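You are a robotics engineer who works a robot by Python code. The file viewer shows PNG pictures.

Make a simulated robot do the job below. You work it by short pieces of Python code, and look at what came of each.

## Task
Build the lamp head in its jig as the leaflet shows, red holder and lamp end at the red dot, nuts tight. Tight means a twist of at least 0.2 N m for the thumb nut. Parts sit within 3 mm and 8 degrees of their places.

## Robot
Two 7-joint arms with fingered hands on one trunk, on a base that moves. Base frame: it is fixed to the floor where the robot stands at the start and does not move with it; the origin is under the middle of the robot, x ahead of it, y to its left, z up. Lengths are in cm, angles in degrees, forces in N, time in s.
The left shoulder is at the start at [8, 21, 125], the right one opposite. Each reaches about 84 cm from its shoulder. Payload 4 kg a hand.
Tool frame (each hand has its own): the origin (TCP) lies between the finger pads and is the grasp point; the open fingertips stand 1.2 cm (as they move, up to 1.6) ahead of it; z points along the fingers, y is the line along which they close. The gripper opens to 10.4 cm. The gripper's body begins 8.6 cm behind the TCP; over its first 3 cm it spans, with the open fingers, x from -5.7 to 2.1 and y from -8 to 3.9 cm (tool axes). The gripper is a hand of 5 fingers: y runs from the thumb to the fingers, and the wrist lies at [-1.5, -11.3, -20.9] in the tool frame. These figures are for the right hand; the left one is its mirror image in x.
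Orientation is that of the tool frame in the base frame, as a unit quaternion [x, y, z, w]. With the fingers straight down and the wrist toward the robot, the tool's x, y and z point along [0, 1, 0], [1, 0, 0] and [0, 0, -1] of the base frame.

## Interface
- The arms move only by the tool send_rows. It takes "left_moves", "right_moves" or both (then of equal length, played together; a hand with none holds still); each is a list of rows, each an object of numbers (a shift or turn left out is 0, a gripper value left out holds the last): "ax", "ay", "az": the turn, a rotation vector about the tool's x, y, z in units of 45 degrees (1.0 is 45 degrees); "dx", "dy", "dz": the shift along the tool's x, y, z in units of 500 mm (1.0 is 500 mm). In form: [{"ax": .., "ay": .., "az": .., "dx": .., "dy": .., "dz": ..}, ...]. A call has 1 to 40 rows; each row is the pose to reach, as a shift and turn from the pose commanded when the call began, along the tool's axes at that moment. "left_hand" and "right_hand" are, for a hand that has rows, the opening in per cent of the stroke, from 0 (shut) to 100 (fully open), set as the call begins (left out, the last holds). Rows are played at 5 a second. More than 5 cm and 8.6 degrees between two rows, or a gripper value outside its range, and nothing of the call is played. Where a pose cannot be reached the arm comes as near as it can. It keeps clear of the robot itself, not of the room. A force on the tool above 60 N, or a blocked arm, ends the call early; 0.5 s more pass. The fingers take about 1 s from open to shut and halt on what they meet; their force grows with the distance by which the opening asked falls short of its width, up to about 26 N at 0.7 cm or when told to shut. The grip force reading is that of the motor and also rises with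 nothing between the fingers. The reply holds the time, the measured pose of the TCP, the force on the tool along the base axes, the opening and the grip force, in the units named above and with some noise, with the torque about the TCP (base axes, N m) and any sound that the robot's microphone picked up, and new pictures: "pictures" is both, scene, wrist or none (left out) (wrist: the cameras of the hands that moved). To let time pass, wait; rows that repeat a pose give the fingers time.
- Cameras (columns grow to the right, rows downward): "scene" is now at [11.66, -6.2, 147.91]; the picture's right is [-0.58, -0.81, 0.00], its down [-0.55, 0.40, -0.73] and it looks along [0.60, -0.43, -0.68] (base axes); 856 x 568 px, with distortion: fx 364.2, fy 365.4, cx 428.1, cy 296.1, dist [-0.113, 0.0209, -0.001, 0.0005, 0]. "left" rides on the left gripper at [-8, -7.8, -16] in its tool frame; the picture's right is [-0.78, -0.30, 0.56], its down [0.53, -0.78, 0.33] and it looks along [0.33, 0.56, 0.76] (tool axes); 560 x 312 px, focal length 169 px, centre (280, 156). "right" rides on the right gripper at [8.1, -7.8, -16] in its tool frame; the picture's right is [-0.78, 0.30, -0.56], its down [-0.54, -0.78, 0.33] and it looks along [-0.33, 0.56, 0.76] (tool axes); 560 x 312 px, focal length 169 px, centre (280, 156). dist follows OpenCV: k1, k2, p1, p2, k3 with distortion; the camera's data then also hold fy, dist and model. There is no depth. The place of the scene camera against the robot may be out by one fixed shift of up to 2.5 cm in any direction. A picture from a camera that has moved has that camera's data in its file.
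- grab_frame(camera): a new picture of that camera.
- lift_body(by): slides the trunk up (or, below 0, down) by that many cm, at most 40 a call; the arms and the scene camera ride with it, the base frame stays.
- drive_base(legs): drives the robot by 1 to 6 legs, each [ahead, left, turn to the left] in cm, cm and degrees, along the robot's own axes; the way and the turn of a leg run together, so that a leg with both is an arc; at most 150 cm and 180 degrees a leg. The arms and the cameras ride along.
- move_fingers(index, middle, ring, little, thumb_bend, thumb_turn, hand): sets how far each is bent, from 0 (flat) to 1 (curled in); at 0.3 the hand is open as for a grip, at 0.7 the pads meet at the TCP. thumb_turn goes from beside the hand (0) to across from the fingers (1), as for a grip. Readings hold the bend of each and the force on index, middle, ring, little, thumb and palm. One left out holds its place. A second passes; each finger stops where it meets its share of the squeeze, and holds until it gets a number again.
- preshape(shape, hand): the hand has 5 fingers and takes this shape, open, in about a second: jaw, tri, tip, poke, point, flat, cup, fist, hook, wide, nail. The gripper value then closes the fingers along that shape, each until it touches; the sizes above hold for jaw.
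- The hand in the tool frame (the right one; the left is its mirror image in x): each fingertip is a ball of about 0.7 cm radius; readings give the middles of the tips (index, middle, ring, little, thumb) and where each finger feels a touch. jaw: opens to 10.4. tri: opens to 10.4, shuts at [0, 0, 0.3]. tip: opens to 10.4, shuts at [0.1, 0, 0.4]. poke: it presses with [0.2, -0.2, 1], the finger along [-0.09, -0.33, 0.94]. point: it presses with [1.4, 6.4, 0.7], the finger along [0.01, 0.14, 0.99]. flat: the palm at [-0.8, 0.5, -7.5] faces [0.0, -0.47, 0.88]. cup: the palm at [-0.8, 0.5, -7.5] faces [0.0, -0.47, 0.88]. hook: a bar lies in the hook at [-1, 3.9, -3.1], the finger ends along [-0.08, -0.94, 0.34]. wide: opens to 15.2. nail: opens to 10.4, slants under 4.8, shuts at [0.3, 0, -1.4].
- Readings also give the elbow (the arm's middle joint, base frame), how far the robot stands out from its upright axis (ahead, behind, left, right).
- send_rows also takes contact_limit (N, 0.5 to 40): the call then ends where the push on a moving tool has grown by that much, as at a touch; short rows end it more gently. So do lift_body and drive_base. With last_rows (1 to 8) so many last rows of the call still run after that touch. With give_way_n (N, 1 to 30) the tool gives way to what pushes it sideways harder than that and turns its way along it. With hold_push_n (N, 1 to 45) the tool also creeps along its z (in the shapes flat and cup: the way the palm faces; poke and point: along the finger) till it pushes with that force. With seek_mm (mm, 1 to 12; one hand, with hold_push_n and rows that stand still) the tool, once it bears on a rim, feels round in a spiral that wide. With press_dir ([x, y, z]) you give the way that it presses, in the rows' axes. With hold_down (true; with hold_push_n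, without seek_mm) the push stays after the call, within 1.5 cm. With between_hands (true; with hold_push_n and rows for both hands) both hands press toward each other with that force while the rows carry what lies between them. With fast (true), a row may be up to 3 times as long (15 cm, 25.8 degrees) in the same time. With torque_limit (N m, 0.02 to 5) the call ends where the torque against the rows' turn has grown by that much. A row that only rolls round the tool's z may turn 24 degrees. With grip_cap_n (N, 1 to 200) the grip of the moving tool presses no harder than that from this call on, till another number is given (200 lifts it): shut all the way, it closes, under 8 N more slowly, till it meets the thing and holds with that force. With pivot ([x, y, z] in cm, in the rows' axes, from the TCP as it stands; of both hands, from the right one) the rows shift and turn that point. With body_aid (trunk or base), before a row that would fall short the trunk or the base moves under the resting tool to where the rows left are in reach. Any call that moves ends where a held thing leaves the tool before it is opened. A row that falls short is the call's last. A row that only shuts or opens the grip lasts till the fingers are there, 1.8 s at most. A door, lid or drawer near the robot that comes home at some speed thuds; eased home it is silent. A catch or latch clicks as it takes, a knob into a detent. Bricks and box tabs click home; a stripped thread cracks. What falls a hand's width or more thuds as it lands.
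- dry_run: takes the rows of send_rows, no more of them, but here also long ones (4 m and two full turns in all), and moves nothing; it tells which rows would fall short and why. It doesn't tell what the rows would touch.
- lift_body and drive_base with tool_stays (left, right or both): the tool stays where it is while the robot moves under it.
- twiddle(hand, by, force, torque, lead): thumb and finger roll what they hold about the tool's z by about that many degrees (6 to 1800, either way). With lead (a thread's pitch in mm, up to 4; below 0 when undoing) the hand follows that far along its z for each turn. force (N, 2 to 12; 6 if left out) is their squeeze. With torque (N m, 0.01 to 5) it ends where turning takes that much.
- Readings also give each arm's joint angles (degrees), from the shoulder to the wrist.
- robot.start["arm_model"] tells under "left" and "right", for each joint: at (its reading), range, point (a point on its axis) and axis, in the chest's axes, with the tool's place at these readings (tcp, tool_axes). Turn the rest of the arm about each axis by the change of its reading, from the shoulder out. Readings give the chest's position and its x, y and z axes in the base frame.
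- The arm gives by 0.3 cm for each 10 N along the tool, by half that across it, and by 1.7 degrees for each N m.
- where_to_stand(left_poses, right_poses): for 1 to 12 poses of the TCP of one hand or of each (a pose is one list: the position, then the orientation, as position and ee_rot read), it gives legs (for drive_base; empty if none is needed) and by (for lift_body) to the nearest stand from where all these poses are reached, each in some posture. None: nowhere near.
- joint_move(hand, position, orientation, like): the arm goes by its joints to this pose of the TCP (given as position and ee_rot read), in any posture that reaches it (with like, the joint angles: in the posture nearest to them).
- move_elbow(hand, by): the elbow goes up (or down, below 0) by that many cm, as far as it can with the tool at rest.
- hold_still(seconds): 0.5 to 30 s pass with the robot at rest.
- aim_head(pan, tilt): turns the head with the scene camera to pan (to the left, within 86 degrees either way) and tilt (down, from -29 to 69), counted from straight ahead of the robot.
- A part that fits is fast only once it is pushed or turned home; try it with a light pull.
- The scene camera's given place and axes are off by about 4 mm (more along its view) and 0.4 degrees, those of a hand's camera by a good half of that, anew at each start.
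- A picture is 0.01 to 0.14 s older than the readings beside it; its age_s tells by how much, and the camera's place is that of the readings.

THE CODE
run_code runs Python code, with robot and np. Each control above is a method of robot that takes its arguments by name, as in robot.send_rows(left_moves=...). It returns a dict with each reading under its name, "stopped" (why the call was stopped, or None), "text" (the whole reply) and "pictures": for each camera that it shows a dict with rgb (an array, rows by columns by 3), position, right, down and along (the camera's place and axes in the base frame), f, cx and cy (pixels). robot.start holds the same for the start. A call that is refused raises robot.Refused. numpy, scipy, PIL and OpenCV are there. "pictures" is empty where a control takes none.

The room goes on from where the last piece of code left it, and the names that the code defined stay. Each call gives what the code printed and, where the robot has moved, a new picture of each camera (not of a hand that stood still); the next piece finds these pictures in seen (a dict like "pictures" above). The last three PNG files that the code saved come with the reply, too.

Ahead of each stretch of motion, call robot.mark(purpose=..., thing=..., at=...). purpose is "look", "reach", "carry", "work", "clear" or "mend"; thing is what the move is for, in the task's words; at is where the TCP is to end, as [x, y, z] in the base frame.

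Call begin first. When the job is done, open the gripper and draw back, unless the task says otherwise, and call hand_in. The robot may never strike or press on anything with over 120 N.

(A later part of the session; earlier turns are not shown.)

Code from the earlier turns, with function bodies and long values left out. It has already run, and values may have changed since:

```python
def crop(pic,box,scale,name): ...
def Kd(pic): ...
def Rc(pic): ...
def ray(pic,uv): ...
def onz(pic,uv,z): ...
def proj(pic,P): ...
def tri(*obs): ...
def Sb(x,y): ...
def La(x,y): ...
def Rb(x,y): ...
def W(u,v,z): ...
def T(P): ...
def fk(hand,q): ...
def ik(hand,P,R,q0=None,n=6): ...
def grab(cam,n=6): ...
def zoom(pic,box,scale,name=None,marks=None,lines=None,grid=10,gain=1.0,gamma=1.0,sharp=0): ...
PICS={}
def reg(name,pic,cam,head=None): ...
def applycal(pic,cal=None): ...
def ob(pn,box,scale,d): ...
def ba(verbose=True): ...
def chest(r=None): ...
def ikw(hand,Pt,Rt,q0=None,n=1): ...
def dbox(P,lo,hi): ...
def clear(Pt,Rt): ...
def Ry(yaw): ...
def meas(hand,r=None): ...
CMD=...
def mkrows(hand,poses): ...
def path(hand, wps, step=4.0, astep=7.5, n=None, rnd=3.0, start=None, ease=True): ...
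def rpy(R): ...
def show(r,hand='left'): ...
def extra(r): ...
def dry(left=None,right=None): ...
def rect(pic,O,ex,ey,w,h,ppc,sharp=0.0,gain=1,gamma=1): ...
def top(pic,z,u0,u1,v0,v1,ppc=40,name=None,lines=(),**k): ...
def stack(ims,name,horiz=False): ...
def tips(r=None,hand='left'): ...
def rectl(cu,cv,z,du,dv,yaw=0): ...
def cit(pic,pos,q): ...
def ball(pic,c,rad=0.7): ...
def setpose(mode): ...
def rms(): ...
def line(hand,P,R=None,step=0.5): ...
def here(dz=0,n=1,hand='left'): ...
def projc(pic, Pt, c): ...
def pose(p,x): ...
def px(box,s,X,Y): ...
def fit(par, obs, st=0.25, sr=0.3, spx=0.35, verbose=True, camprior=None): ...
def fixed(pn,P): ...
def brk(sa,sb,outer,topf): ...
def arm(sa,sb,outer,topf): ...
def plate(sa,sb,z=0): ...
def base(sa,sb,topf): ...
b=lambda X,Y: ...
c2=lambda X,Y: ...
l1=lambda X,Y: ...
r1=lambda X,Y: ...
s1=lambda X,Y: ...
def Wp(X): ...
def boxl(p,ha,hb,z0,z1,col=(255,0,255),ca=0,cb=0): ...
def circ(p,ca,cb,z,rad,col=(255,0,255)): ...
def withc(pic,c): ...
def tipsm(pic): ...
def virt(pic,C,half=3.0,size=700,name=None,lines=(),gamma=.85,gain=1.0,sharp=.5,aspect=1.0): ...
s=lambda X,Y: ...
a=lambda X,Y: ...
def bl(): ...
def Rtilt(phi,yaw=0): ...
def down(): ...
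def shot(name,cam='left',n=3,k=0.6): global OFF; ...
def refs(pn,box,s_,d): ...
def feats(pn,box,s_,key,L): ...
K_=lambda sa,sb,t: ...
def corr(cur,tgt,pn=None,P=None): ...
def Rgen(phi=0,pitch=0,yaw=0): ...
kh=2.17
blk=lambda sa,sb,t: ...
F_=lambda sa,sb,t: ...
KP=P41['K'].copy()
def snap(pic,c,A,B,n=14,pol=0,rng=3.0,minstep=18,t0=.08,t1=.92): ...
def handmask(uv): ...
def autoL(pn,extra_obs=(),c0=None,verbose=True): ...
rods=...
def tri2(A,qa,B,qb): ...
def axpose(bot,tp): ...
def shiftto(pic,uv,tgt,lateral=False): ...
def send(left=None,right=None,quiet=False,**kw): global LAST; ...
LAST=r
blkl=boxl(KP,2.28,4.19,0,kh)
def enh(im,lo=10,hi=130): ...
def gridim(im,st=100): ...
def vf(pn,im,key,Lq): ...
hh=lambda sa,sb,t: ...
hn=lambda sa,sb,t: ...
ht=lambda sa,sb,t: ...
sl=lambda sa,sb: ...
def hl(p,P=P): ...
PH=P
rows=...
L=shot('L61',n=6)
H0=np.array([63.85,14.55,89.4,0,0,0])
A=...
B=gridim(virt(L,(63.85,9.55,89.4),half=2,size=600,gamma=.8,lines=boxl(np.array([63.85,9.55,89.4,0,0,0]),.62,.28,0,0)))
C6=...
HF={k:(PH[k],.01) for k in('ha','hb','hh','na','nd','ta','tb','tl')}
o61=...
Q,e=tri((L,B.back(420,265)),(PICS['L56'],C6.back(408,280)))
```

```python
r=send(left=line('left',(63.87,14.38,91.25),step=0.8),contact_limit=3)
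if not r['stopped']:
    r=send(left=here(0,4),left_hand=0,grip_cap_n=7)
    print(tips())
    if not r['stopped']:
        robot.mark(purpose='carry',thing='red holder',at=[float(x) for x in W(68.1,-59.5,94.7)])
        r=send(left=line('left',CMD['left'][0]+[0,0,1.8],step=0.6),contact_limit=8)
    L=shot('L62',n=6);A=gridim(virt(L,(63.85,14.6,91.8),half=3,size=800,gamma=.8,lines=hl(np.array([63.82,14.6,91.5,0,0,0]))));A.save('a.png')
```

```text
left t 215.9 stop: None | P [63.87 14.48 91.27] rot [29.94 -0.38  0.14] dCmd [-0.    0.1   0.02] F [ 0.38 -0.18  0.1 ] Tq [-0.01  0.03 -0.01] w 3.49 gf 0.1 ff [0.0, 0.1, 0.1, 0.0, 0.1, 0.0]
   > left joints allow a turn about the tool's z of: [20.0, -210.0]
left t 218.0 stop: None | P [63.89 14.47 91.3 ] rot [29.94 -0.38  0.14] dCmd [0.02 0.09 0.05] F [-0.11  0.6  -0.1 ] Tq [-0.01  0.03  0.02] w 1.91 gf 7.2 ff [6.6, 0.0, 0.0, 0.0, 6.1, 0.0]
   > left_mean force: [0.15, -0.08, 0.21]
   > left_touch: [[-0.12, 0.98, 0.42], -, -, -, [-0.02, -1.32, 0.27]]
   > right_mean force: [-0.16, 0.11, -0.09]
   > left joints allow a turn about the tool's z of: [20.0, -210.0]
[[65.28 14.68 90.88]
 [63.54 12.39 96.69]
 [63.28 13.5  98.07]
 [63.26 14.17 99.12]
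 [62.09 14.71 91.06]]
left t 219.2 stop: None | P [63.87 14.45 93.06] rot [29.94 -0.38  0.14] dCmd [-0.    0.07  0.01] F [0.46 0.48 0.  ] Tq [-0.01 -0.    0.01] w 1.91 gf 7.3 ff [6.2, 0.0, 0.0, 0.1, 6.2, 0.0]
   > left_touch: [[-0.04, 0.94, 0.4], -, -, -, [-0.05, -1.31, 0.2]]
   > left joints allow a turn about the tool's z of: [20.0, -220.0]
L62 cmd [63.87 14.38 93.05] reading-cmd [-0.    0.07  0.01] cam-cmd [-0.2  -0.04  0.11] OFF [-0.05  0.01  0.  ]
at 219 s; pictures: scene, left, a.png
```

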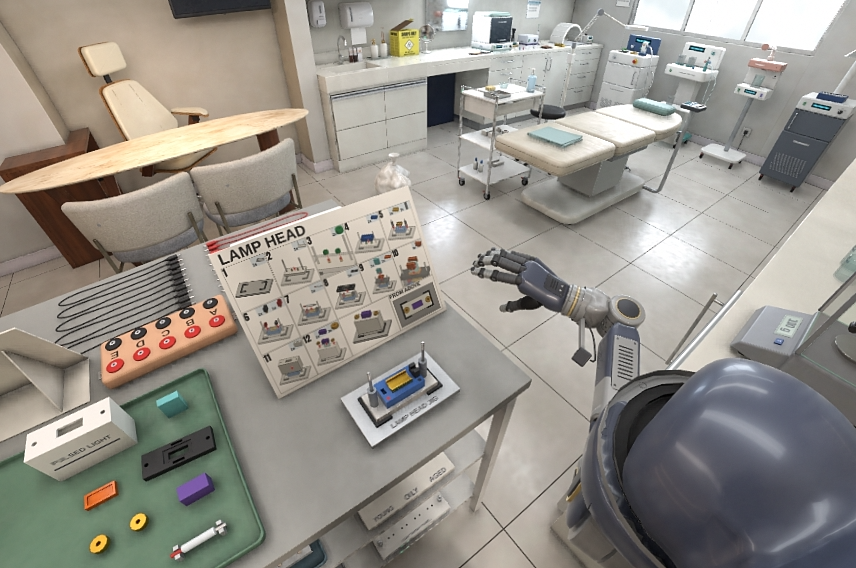

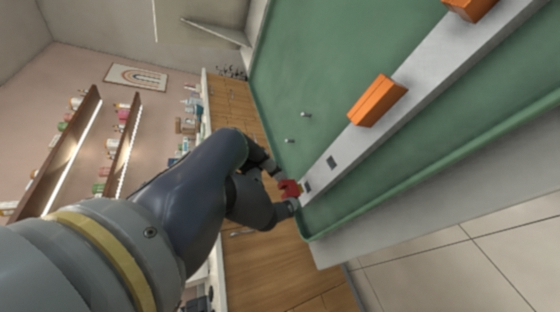

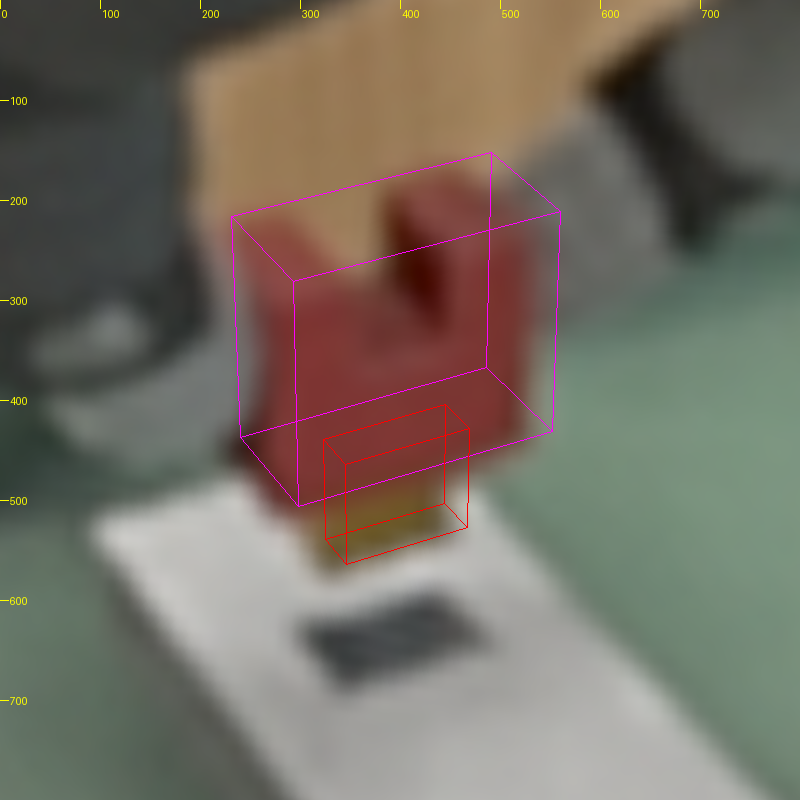

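```python
rows=path('left',[((64,13.5,99),None),((66,-25,105.5),None),((68.0,-60.3,105.8),None),((68.2,-59.75,100),None),((68.2,-59.7,96.6),None)],step=4.3,rnd=2.5)
d=robot.dry_run(left_moves=mkrows('left',rows))['text'];print(len(rows),d[:200])
for p_,_ in rows[-7:]: print(p_)
if d.startswith('every'):
    r=send(left=rows)
    L=shot('L63',n=8);R_=shot('R63','right',n=8)
    c=autoL('L63');Lc=withc(L,c);Rc_=withc(R_,PH['@R57'])
    slotL=boxl(KP,.62,.28,kh,kh,(0,255,0),ca=0.05,cb=3.38)
    A=gridim(virt(Lc,(68.04,-59.4,94.8),half=2.5,size=800,gamma=.7));B=gridim(virt(Rc_,(68.04,-59.4,94.8),half=2.5,size=800,gamma=.7))
    stack([A,B],'a.png',True)
    stack([virt(x,(68.04,-60.5,95),half=6,size=800,gamma=.7,lines=slotL+blkl+rods) for x in(Lc,Rc_)],'b.png',True)
```

```text
22 every row is in reach
left fingertips at the last pose, as now bent (base frame): [[45.6, -79.6, 96.1], [43.3, -81.2, 101.9], [43.4, -80.1, 103.5], [43.6, -79.3, 104.5], [42.6, -78.4, 96.2]]
[ 67.23 -46.69 105.68]
[ 67.47 -50.96 105.72]
[ 67.71 -55.22 105.76]
[ 67.97 -59.39 105.35]
[ 68.15 -59.88 101.29]
[ 68.2  -59.72  98.09]
[ 68.2 -59.7  96.6]
left t 224.8 stop: None | P [ 68.42 -59.8   96.52] rot [29.94 -0.38  0.14] dCmd [ 0.22 -0.1  -0.08] F [-0.96  0.3  -0.1 ] Tq [ 0.02 -0.02  0.01] w 1.75 gf 7.2 ff [6.0, 0.0, 0.1, 0.1, 5.9, 0.0]
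   > left_touch: [[-0.11, 1.05, 0.42], -, -, -, [-0.08, -1.17, 0.27]]
   > left joints allow a turn about the tool's z of: [100.0, -10.0]
L63 cmd [ 68.2 -59.7  96.6] reading-cmd [ 0.22 -0.1  -0.08] cam-cmd [ 0.13 -0.18 -0.19] OFF [ 0.08 -0.08 -0.08]
L63 corr [ 0.06  0.04  0.05  0.01 -0.14  0.25] [(13, 0.0, 0.1), (14, 0.04, 0.11), (14, 0.04, 0.11), (5, -0.11, 0.11)]
at 225 s; pictures: scene, left, a.png, b.png
```

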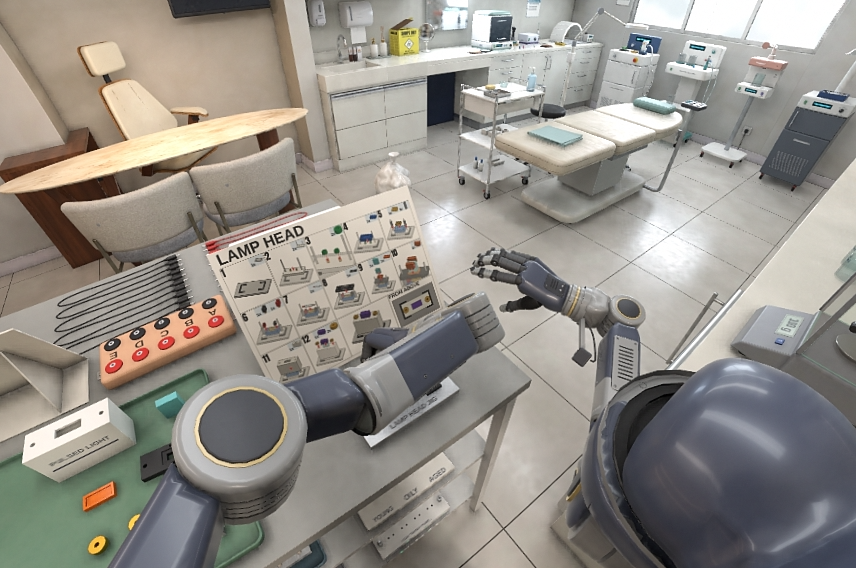

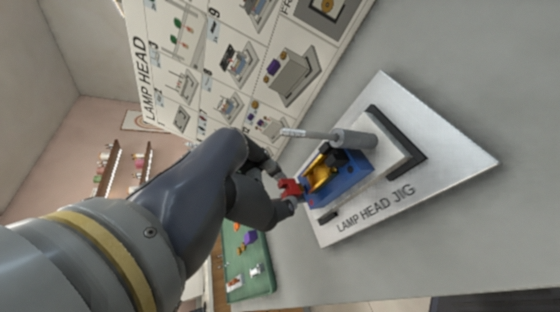

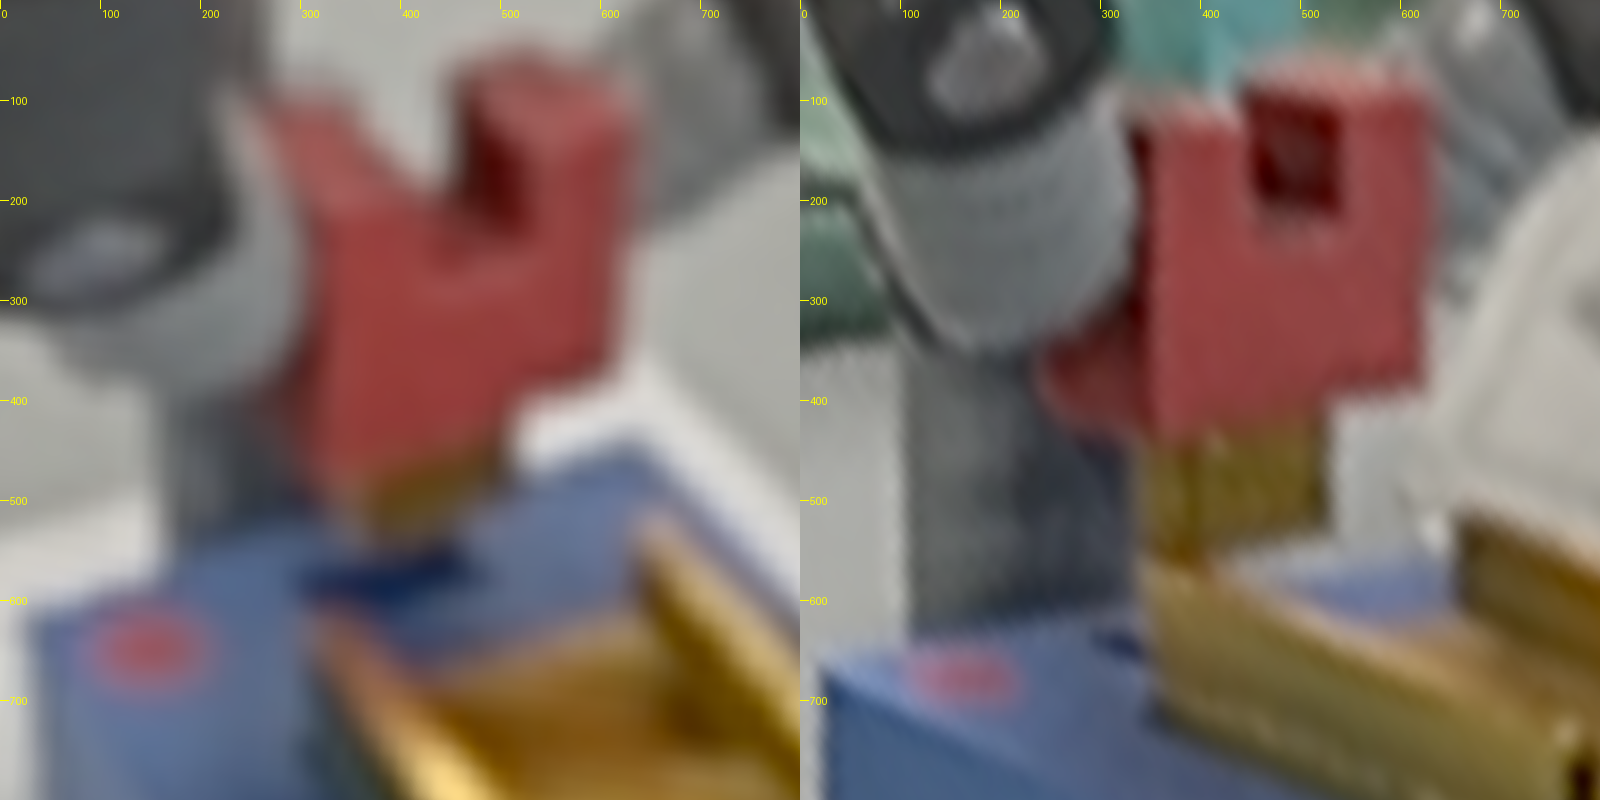

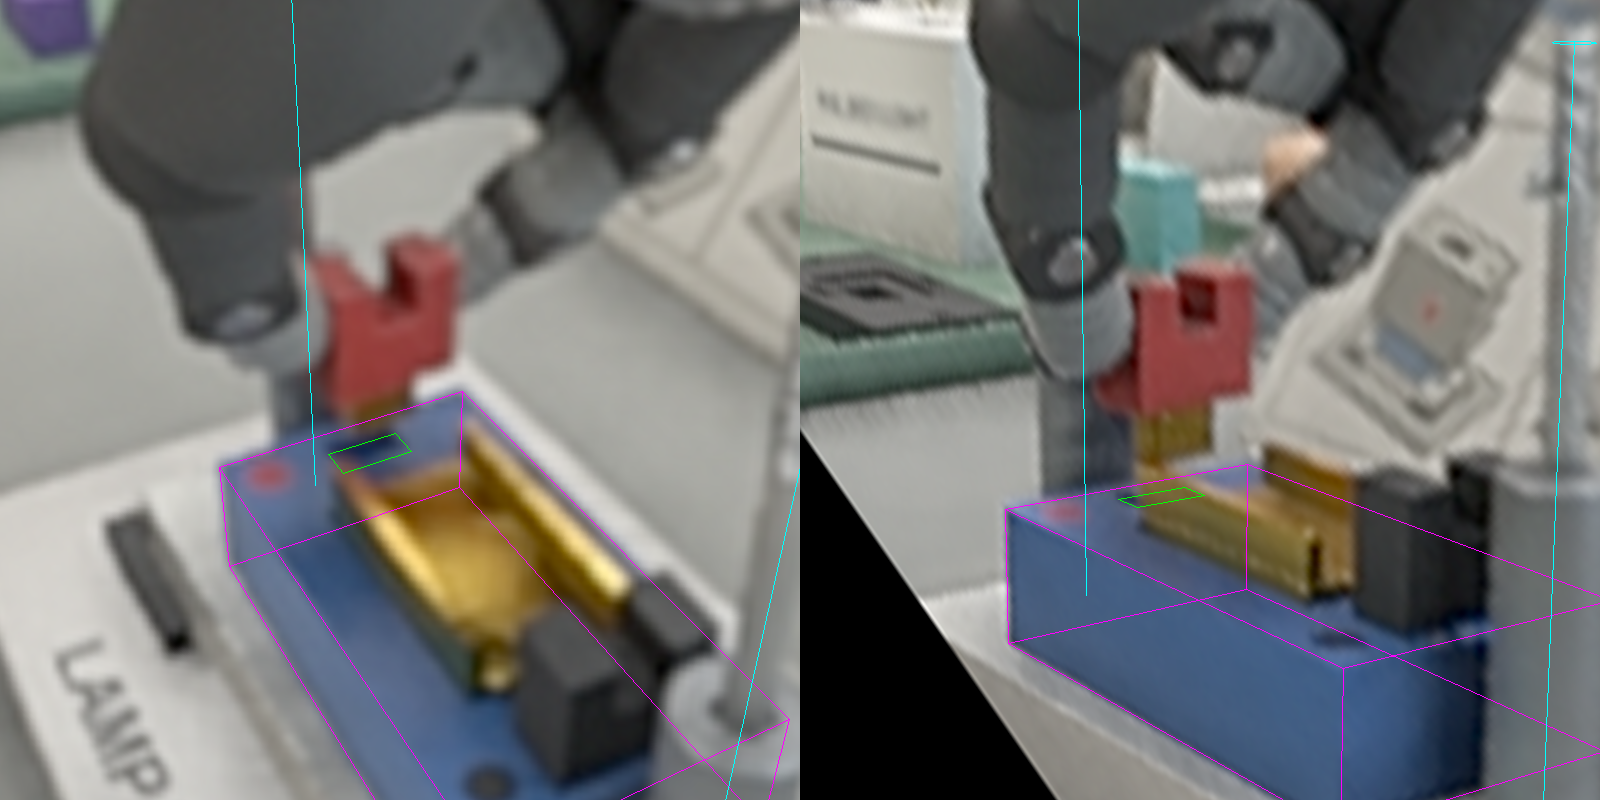

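```python
oL=vf('L63',A,'H',[(hn(-1,1,1),(340,82)),(hn(1,1,1),(452,62)),(hh(1,1,1),(548,42)),(hh(1,-1,1),(638,118)),(hh(1,-1,0),(615,378)),(hh(-1,-1,0),(322,488)),(hh(-1,-1,1),(325,210)),(ht(1,-1,1),(505,500)),(ht(-1,-1,1),(375,555))])
oR=vf('R63',B,'H',[(hh(-1,-1,1),(345,125)),(hh(-1,-1,0),(350,445)),(hh(1,-1,1),(635,88)),(hh(1,-1,0),(627,392)),(hn(-1,-1,1),(447,115)),(hn(1,-1,1),(540,102)),(hn(1,-1,0),(540,220)),(hh(-1,1,0),(240,408)),(ht(1,-1,1),(530,535))])
oK=vf('L63',A,KP,[(sl(-1,1),(285,575)),(sl(1,-1),(490,575)),(blk(-1,1,1),(25,620)),(blk(1,1,1),(640,430))])+vf('R63',B,KP,[(sl(-1,1),(285,638)),(blk(-1,1,1),(20,660))])
HF={k:(PH[k],.04) for k in('ha','hb','hh','na','nd','ta','tb','tl')}
P=fit({**HF,'s0':([0.05,3.4],[.05,.08]),'sa':(.62,.02),'sb':(.28,.02),'H':([68.1,-59.4,94.9,0,0,0],[.5,.5,.5,10,10,10])},oL+oR+oK,camprior={'L63':(c,np.array([.03]*3+[.05]*3)),'R63':(PH['@R57'],np.array([.1]*3+[.05]*3))})
S=pose(KP,[*P['s0'],kh]);print('slot',S,'tab end',pose(P['H'],[0,0,-P['tl']]))
Lc=fixed('L63',P);Rc_=fixed('R63',P)
slotL=boxl(KP,P['sa'],P['sb'],kh,kh,(0,255,0),ca=P['s0'][0],cb=P['s0'][1])
stack([virt(x,(68.04,-59.4,94.8),half=2.5,size=800,gamma=.7,lines=hl(P['H'],P)+slotL) for x in(Lc,Rc_)],'a.png',True)
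```

```text
ha 1.09 +- 0.02
hb 0.54 +- 0.02
hh 1.94 +- 0.02
na 0.37 +- 0.02
nd 0.73 +- 0.03
ta 0.54 +- 0.02
tb 0.22 +- 0.03
tl 0.93 +- 0.03
s0 [0.03 3.52] +- [0.03 0.05]
sa 0.62 +- 0.02
sb 0.28 +- 0.02
H [ 68.29 -59.4   94.74   0.76   0.23   3.42] +- [0.05 0.08 0.05 1.1  0.66 1.26]
@L63 [ 0.06  0.02  0.02 -0.04 -0.13  0.24] +- [0.02 0.03 0.03 0.05 0.05 0.05]
@R63 [-0.02  0.03 -0.17 -0.23 -0.37 -0.09] +- [0.05 0.08 0.04 0.05 0.05 0.05]
res [('L63', 0.5), ('L63', 0.3), ('L63', 0.1), ('L63', 0.1), ('L63', 0.4), ('L63', 0.2), ('L63', 0.2), ('L63', 0.5), ('L63', 0.2), ('R63', 0.2), ('R63', 0.2), ('R63', 0.1), ('R63', 0.0), ('R63', 0.1), ('R63', 0.1), ('R63', 0.1), ('R63', 0.3), ('R63', 0.4), ('L63', 0.2), ('L63', 0.1), ('L63', 0.1), ('L63', 0.3), ('R63', 0.0), ('R63', 0.2)]
slot [ 68.07 -59.23  93.2 ] tab end [ 68.28 -59.39  93.81]
at 225 s; pictures: a.png
```

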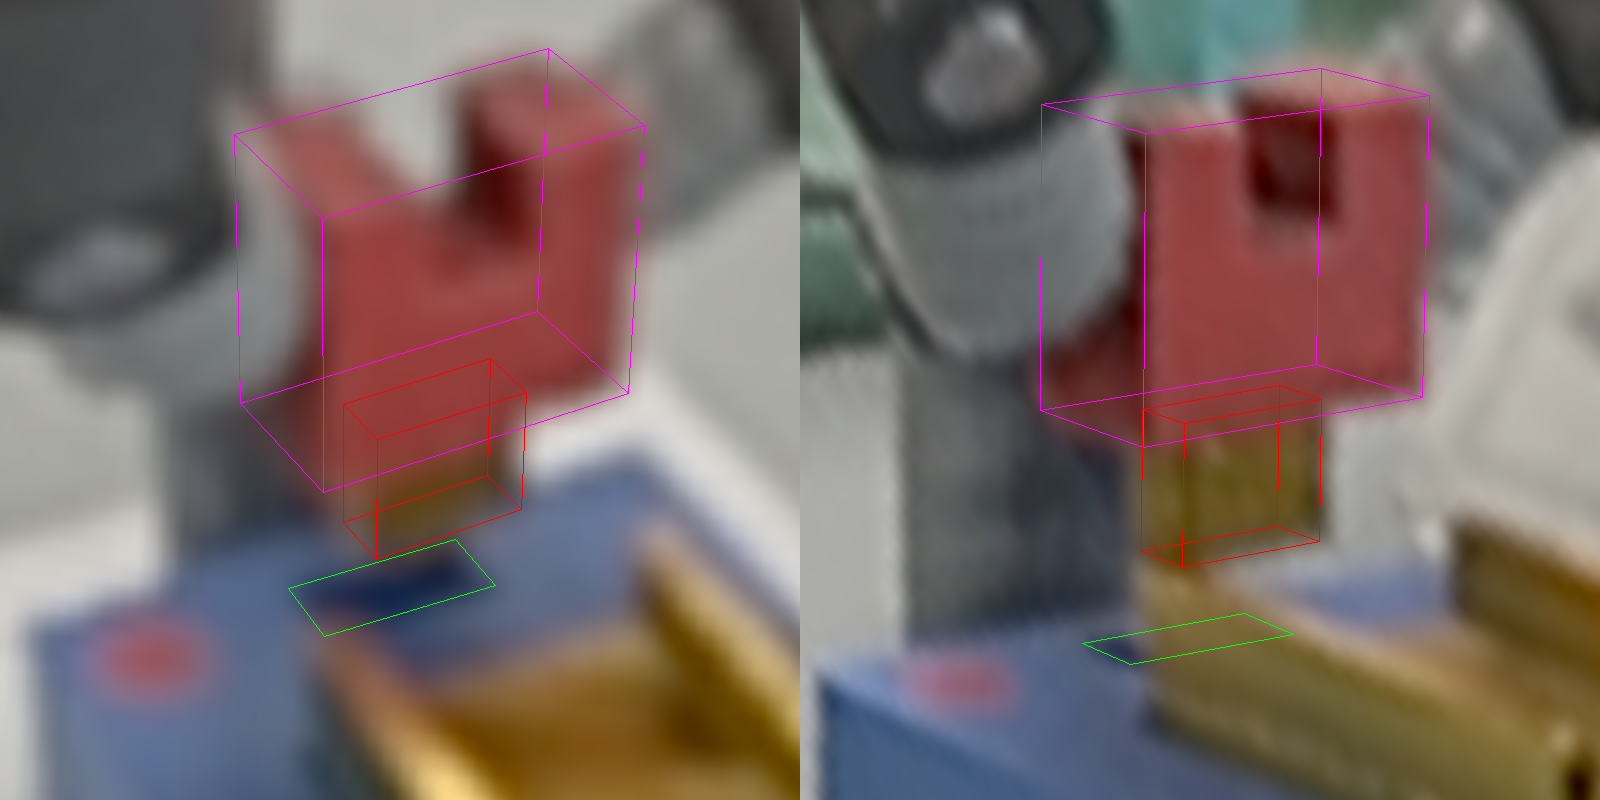

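```python
PH2=P
tg=np.r_[S[0],S[1]-0.02,P['H'][2],P['H'][3]*.5,P['H'][4]*.5,0.8]
Pn,Rn=corr(P['H'],tg,'L63',P);print(Pn,rpy(Rn))
rows=[(Pn+[0,0,-dz],Rn) for dz in(0.15,0.4,0.6,0.85,1.1,1.35,1.55,1.75)]
r=send(left=rows,contact_limit=3)
print(CMD['left'][0],'descended',Pn[2]-CMD['left'][0][2])
L=shot('L64',n=6);R_=shot('R64','right',n=6)
c=autoL('L64');Lc=withc(L,c);Rc_=withc(R_,PH2['@R63'])
HT2=np.r_[S,0,0,0]
stack([virt(x,(68.04,-59.4,94),half=2.5,size=800,gamma=.7,lines=hl(HT2,P)[:6]+slotL) for x in(Lc,Rc_)],'a.png',True)
```

```text
[ 67.96 -59.54  96.6 ] [29.61 -0.79 -2.53]
left t 226.5 stop: stopped in row 6 (left hand): the force on the tool changed by as much as was asked; the commanded pose now lies on the row's line, as far along as the tool got | P [ 68.09 -59.49  95.78] rot [29.66 -0.76 -2.18] dCmd [ 0.13  0.05 -0.08] F [-0.05  1.04  0.  ] Tq [-0.    0.01  0.  ] w 1.63 gf 7.0 ff [6.0, 0.0, 0.1, 0.0, 6.0, 0.0]
   > left_touch: [[-0.12, 0.77, 0.45], -, -, -, [-0.11, -1.39, 0.24]]
   > left joints allow a turn about the tool's z of: [100.0, -20.0]
   > stopped in row 6 (left hand): the force on the tool changed by as much as was asked; the commanded pose now lies on the row's line, as far along as the tool got
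[ 67.96 -59.54  95.86] descended 0.7418165086850337
L64 cmd [ 67.96 -59.54  95.86] reading-cmd [ 0.13  0.05 -0.08] cam-cmd [ 0.13  0.01 -0.06] OFF [ 0.11 -0.02 -0.07]
L64 corr [-0.04  0.09  0.12 -0.19  0.01  0.21] [(9, 0.12, 0.19), (14, -0.0, 0.11), (14, 0.04, 0.12), (3, 0.05, 0.05)]
at 226 s; pictures: scene, left, a.png
```

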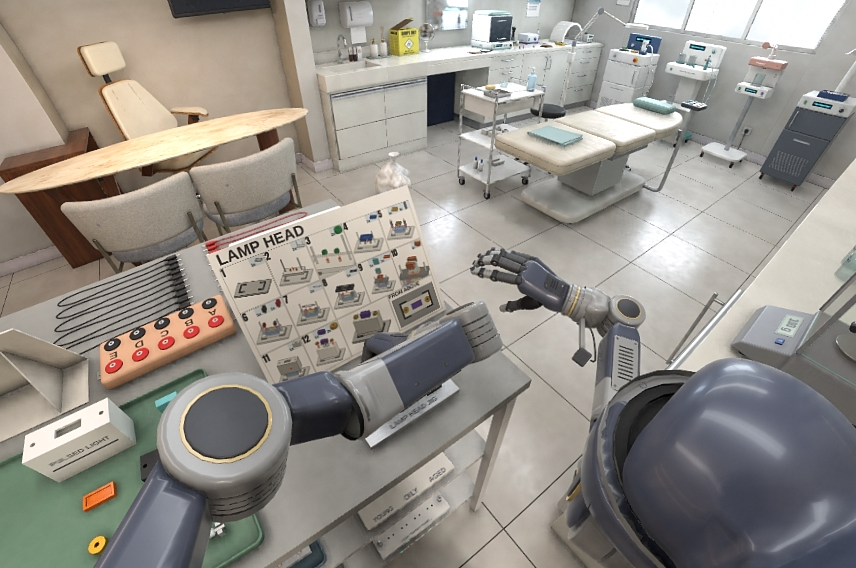

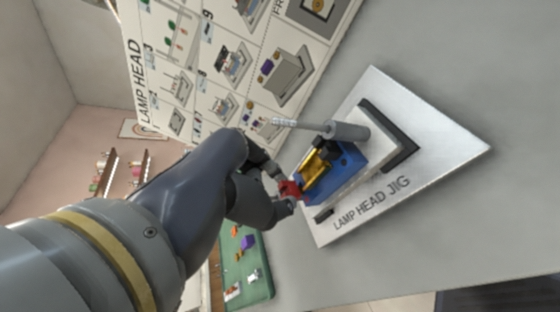

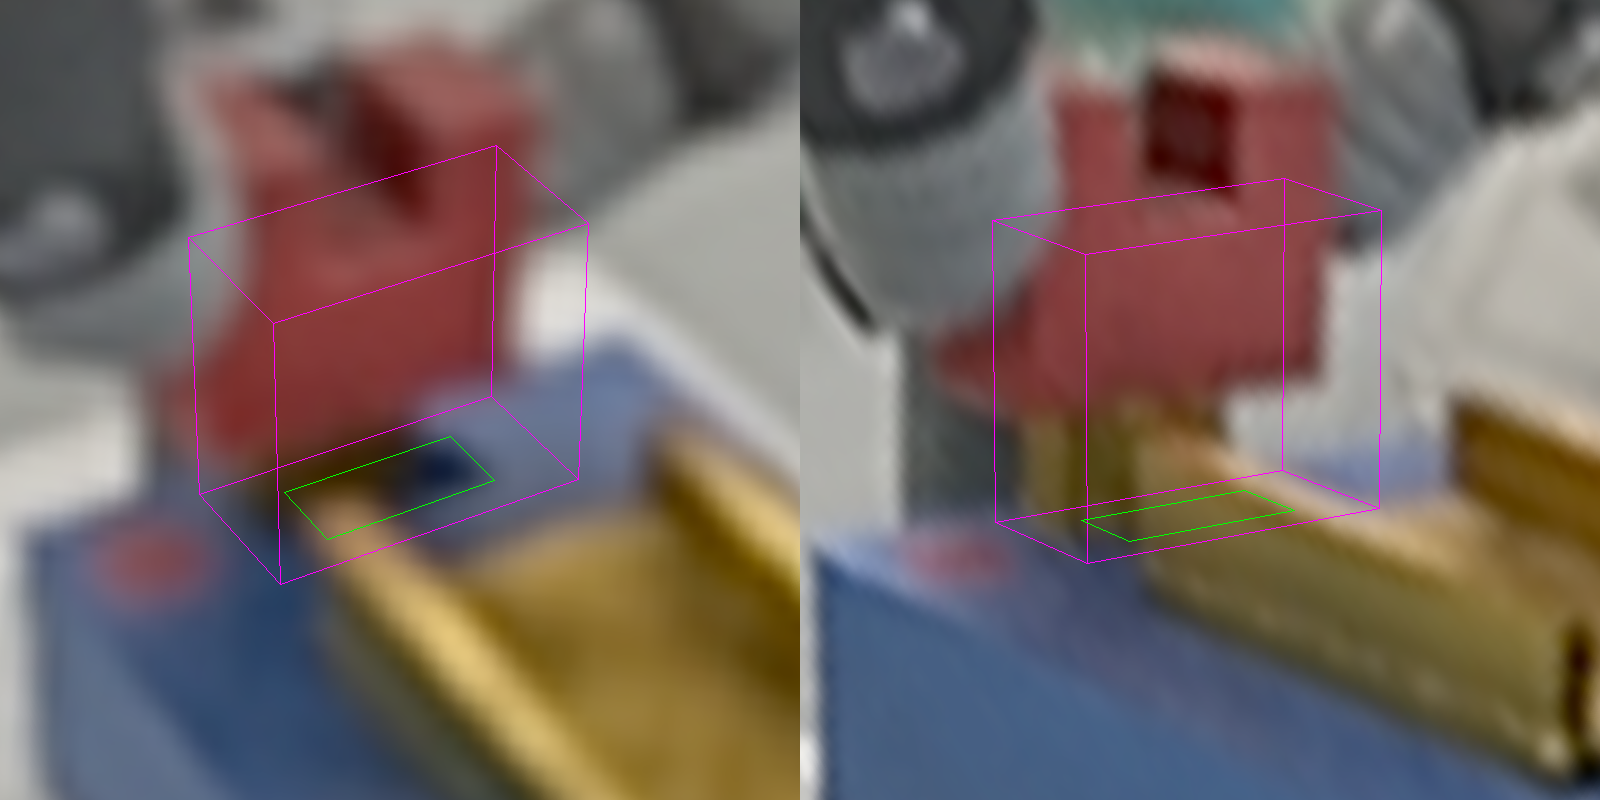

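```python
A=gridim(virt(Lc,(68.04,-59.4,94.3),half=2.2,size=800,gamma=.7));B=gridim(virt(Rc_,(68.04,-59.4,94.3),half=2.2,size=800,gamma=.7))
stack([A,B],'a.png',True);print(LAST['left_fingertips'],PICS['L63']['tips'])
```

```text
[[-0.09, 1.21, 0.38], [0.81, -0.21, -5.77], [2.56, -0.43, -6.63], [3.63, -0.53, -7.11], [-0.12, -1.59, 0.2]] [[-0.02  1.46  0.43]
 [ 0.81 -0.21 -5.77]
 [ 2.56 -0.43 -6.63]
 [ 3.63 -0.53 -7.11]
 [-0.06 -1.63  0.25]]
at 226 s; pictures: a.png
```

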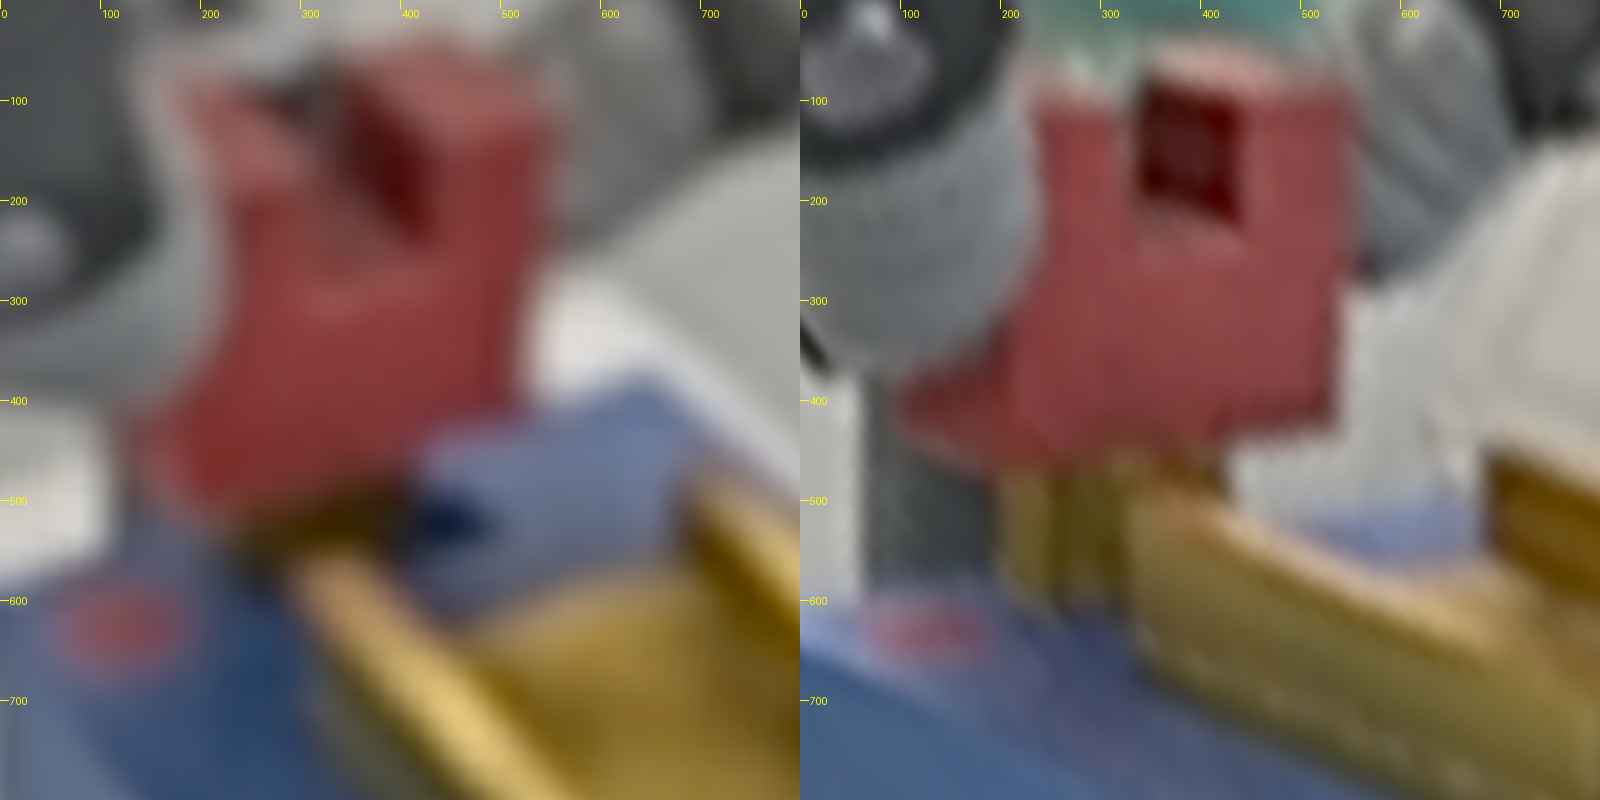

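```python
oL=vf('L64',A,'H',[(hn(1,1,1),(338,58)),(hh(1,1,1),(450,28)),(hh(1,-1,1),(560,115)),(hh(1,-1,0),(522,412)),(hh(-1,-1,0),(205,535)),(hh(-1,1,0),(128,435)),(hn(1,-1,0),(438,262)),(hn(1,-1,1),(445,150))])
oR=vf('R64',B,'H',[(hh(-1,-1,0),(210,478)),(hh(1,-1,1),(555,92)),(hh(1,-1,0),(540,432)),(hn(1,-1,1),(448,100)),(hn(1,-1,0),(445,232)),(hn(1,1,1),(335,72)),(hh(-1,1,0),(97,425)),(ht(-1,-1,1),(250,620)),(ht(-1,1,1),(200,598))])
oK=vf('L64',A,KP,[(blk(1,1,1),(650,365)),(sl(1,-1),(500,530))])+vf('R64',B,KP,[([-1.62,3.7,kh],(127,632))])[:0]
B3=gridim(virt(Rc_,(68.04,-62.7,93),half=4.5,size=900,gamma=.7,lines=blkl));B3.save('b.png')
HF={k:(PH2[k],.02) for k in('ha','hb','hh','na','nd','ta','tb','tl')}
P=fit({**HF,'s0':(PH2['s0'],[.02,.02]),'sa':(.62,.02),'sb':(.28,.02),'H':([67.8,-59.3,94.1,0,0,0],[.5,.5,.5,10,10,10])},oL+oR+oK,camprior={'L64':(c,np.array([.03]*3+[.05]*3)),'R64':(PH2['@R63'],np.array([.08]*3+[.05]*3))})
S=pose(KP,[*P['s0'],kh]);print('slot',S,'tab end',pose(P['H'],[0,0,-P['tl']]))
Lc=fixed('L64',P);Rc_=fixed('R64',P)
stack([virt(x,(68.04,-59.4,94.3),half=2.5,size=800,gamma=.7,lines=hl(P['H'],P)+slotL+blkl) for x in(Lc,Rc_)],'a.png',True)
```

```text
ha 1.09 +- 0.01
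hb 0.53 +- 0.01
hh 1.94 +- 0.02
na 0.37 +- 0.02
nd 0.72 +- 0.02
ta 0.56 +- 0.02
tb 0.22 +- 0.02
tl 0.93 +- 0.02
s0 [0.02 3.52] +- [0.02 0.02]
sa 0.62 +- 0.02
sb 0.28 +- 0.02
H [ 67.71 -59.11  94.06   1.87   2.32   3.45] +- [0.08 0.14 0.1  1.22 0.87 1.23]
@L64 [-0.03  0.07  0.11 -0.2   0.02  0.2 ] +- [0.02 0.03 0.03 0.05 0.05 0.05]
@R64 [-0.    0.03 -0.2  -0.24 -0.37 -0.09] +- [0.05 0.07 0.06 0.05 0.05 0.05]
res [('L64', 0.1), ('L64', 0.0), ('L64', 0.0), ('L64', 0.4), ('L64', 0.2), ('L64', 0.9), ('L64', 0.2), ('L64', 0.1), ('R64', 0.1), ('R64', 0.1), ('R64', 0.4), ('R64', 0.1), ('R64', 0.1), ('R64', 0.3), ('R64', 0.3), ('R64', 0.1), ('R64', 0.2), ('L64', 0.2), ('L64', 0.1)]
slot [ 68.06 -59.22  93.2 ] tab end [ 67.67 -59.08  93.13]
at 226 s; pictures: b.png, a.png
```

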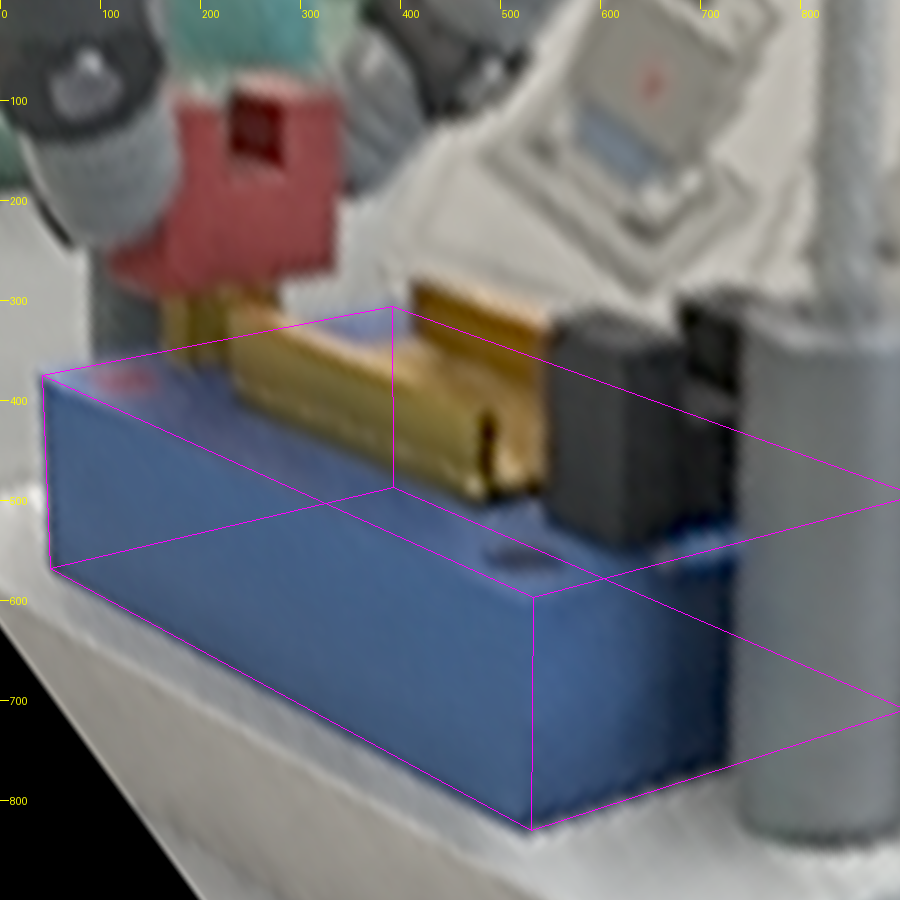

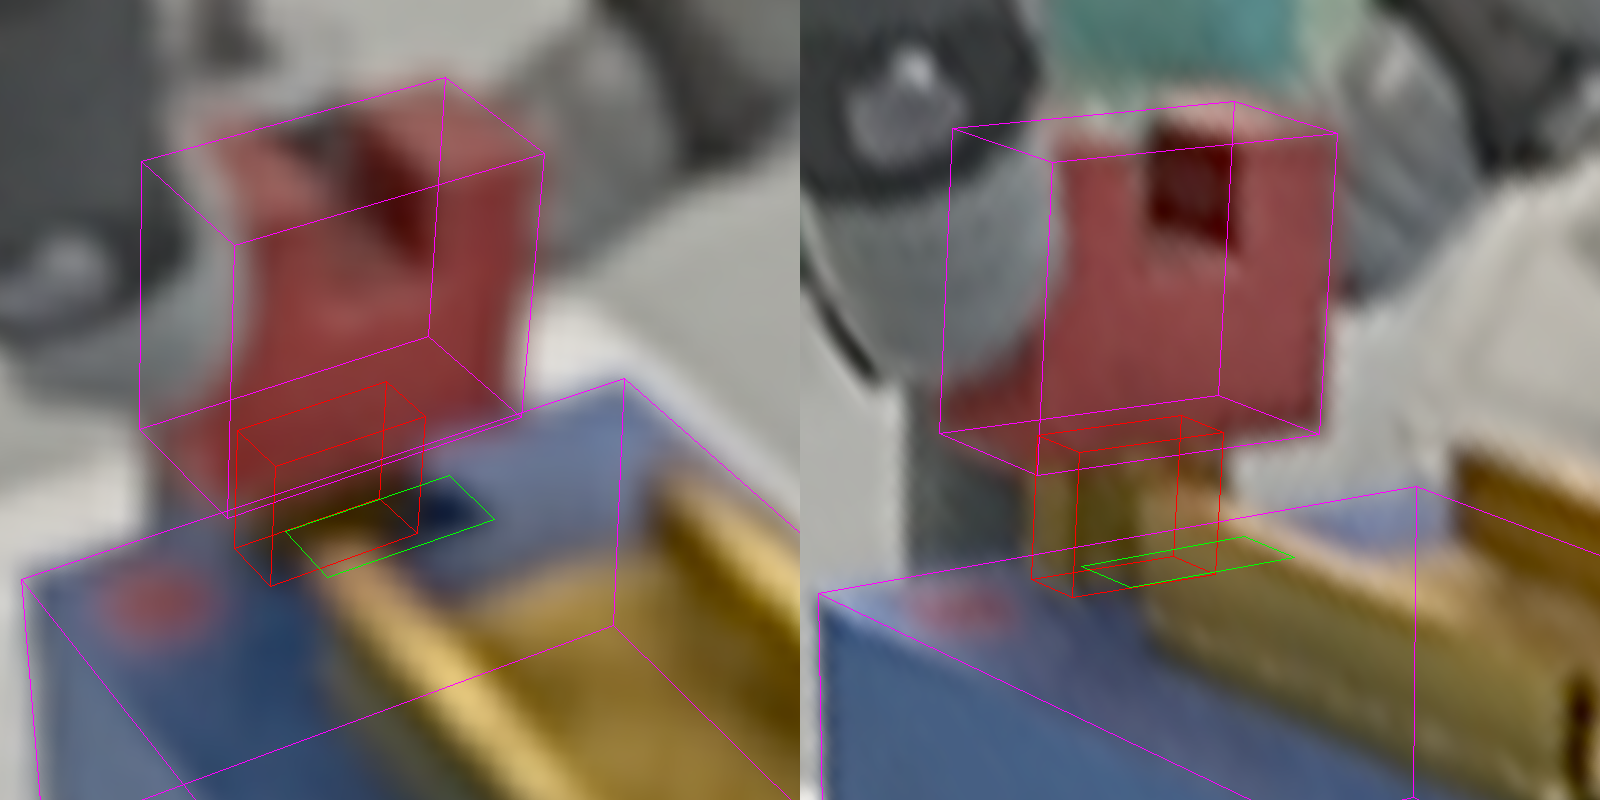

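```python
robot.mark(purpose='mend',thing='red holder',at=[float(x) for x in W(68.35,-59.6,94.9)])
P0=CMD['left'][0].copy();R0=CMD['left'][1]
rows=[(P0+d_,R0) for d_ in np.array([[0.1,0,0.2],[0.38,-0.06,0.2],[0.38,-0.06,0.0],[0.38,-0.06,-0.25],[0.38,-0.06,-0.5],[0.38,-0.06,-0.75],[0.38,-0.06,-1.0]])]
r=send(left=rows,contact_limit=3)
print(CMD['left'][0],'descended',P0[2]-CMD['left'][0][2],LAST['left_fingertips'])
L=shot('L65',n=6);R_=shot('R65','right',n=6)
c=autoL('L65');Lc=withc(L,c);Rc_=withc(R_,P['@R64'])
stack([virt(x,(68.04,-59.4,94),half=2.5,size=800,gamma=.7,lines=hl(HT2,P)[:6]+slotL) for x in(Lc,Rc_)],'a.png',True)
```

```text
left t 228.3 stop: None | P [ 68.47 -59.46  94.8 ] rot [29.6  -0.85 -2.18] dCmd [ 0.13  0.14 -0.06] F [ 0.45 -0.37  2.  ] Tq [-0.04 -0.    0.  ] w 1.6 gf 7.3 ff [6.1, 0.0, 0.1, 0.1, 6.0, 0.0]
   > left_touch: [[-0.1, 0.75, 0.43], -, -, -, [-0.06, -1.36, 0.21]]
   > left joints allow a turn about the tool's z of: [100.0, -10.0]
[ 68.34 -59.6   94.86] descended 1.0 [[-0.09, 1.21, 0.38], [0.81, -0.21, -5.77], [2.56, -0.43, -6.63], [3.63, -0.53, -7.11], [0.08, -1.7, 0.24]]
L65 cmd [ 68.34 -59.6   94.86] reading-cmd [ 0.13  0.14 -0.06] cam-cmd [0.16 0.04 0.05] OFF [ 0.13  0.05 -0.03]
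L65 corr [-0.04  0.07  0.17 -0.21 -0.05  0.13] [(7, 0.13, 0.22), (14, 0.0, 0.1), (14, 0.02, 0.12)]
at 228 s; pictures: scene, left, a.png
```

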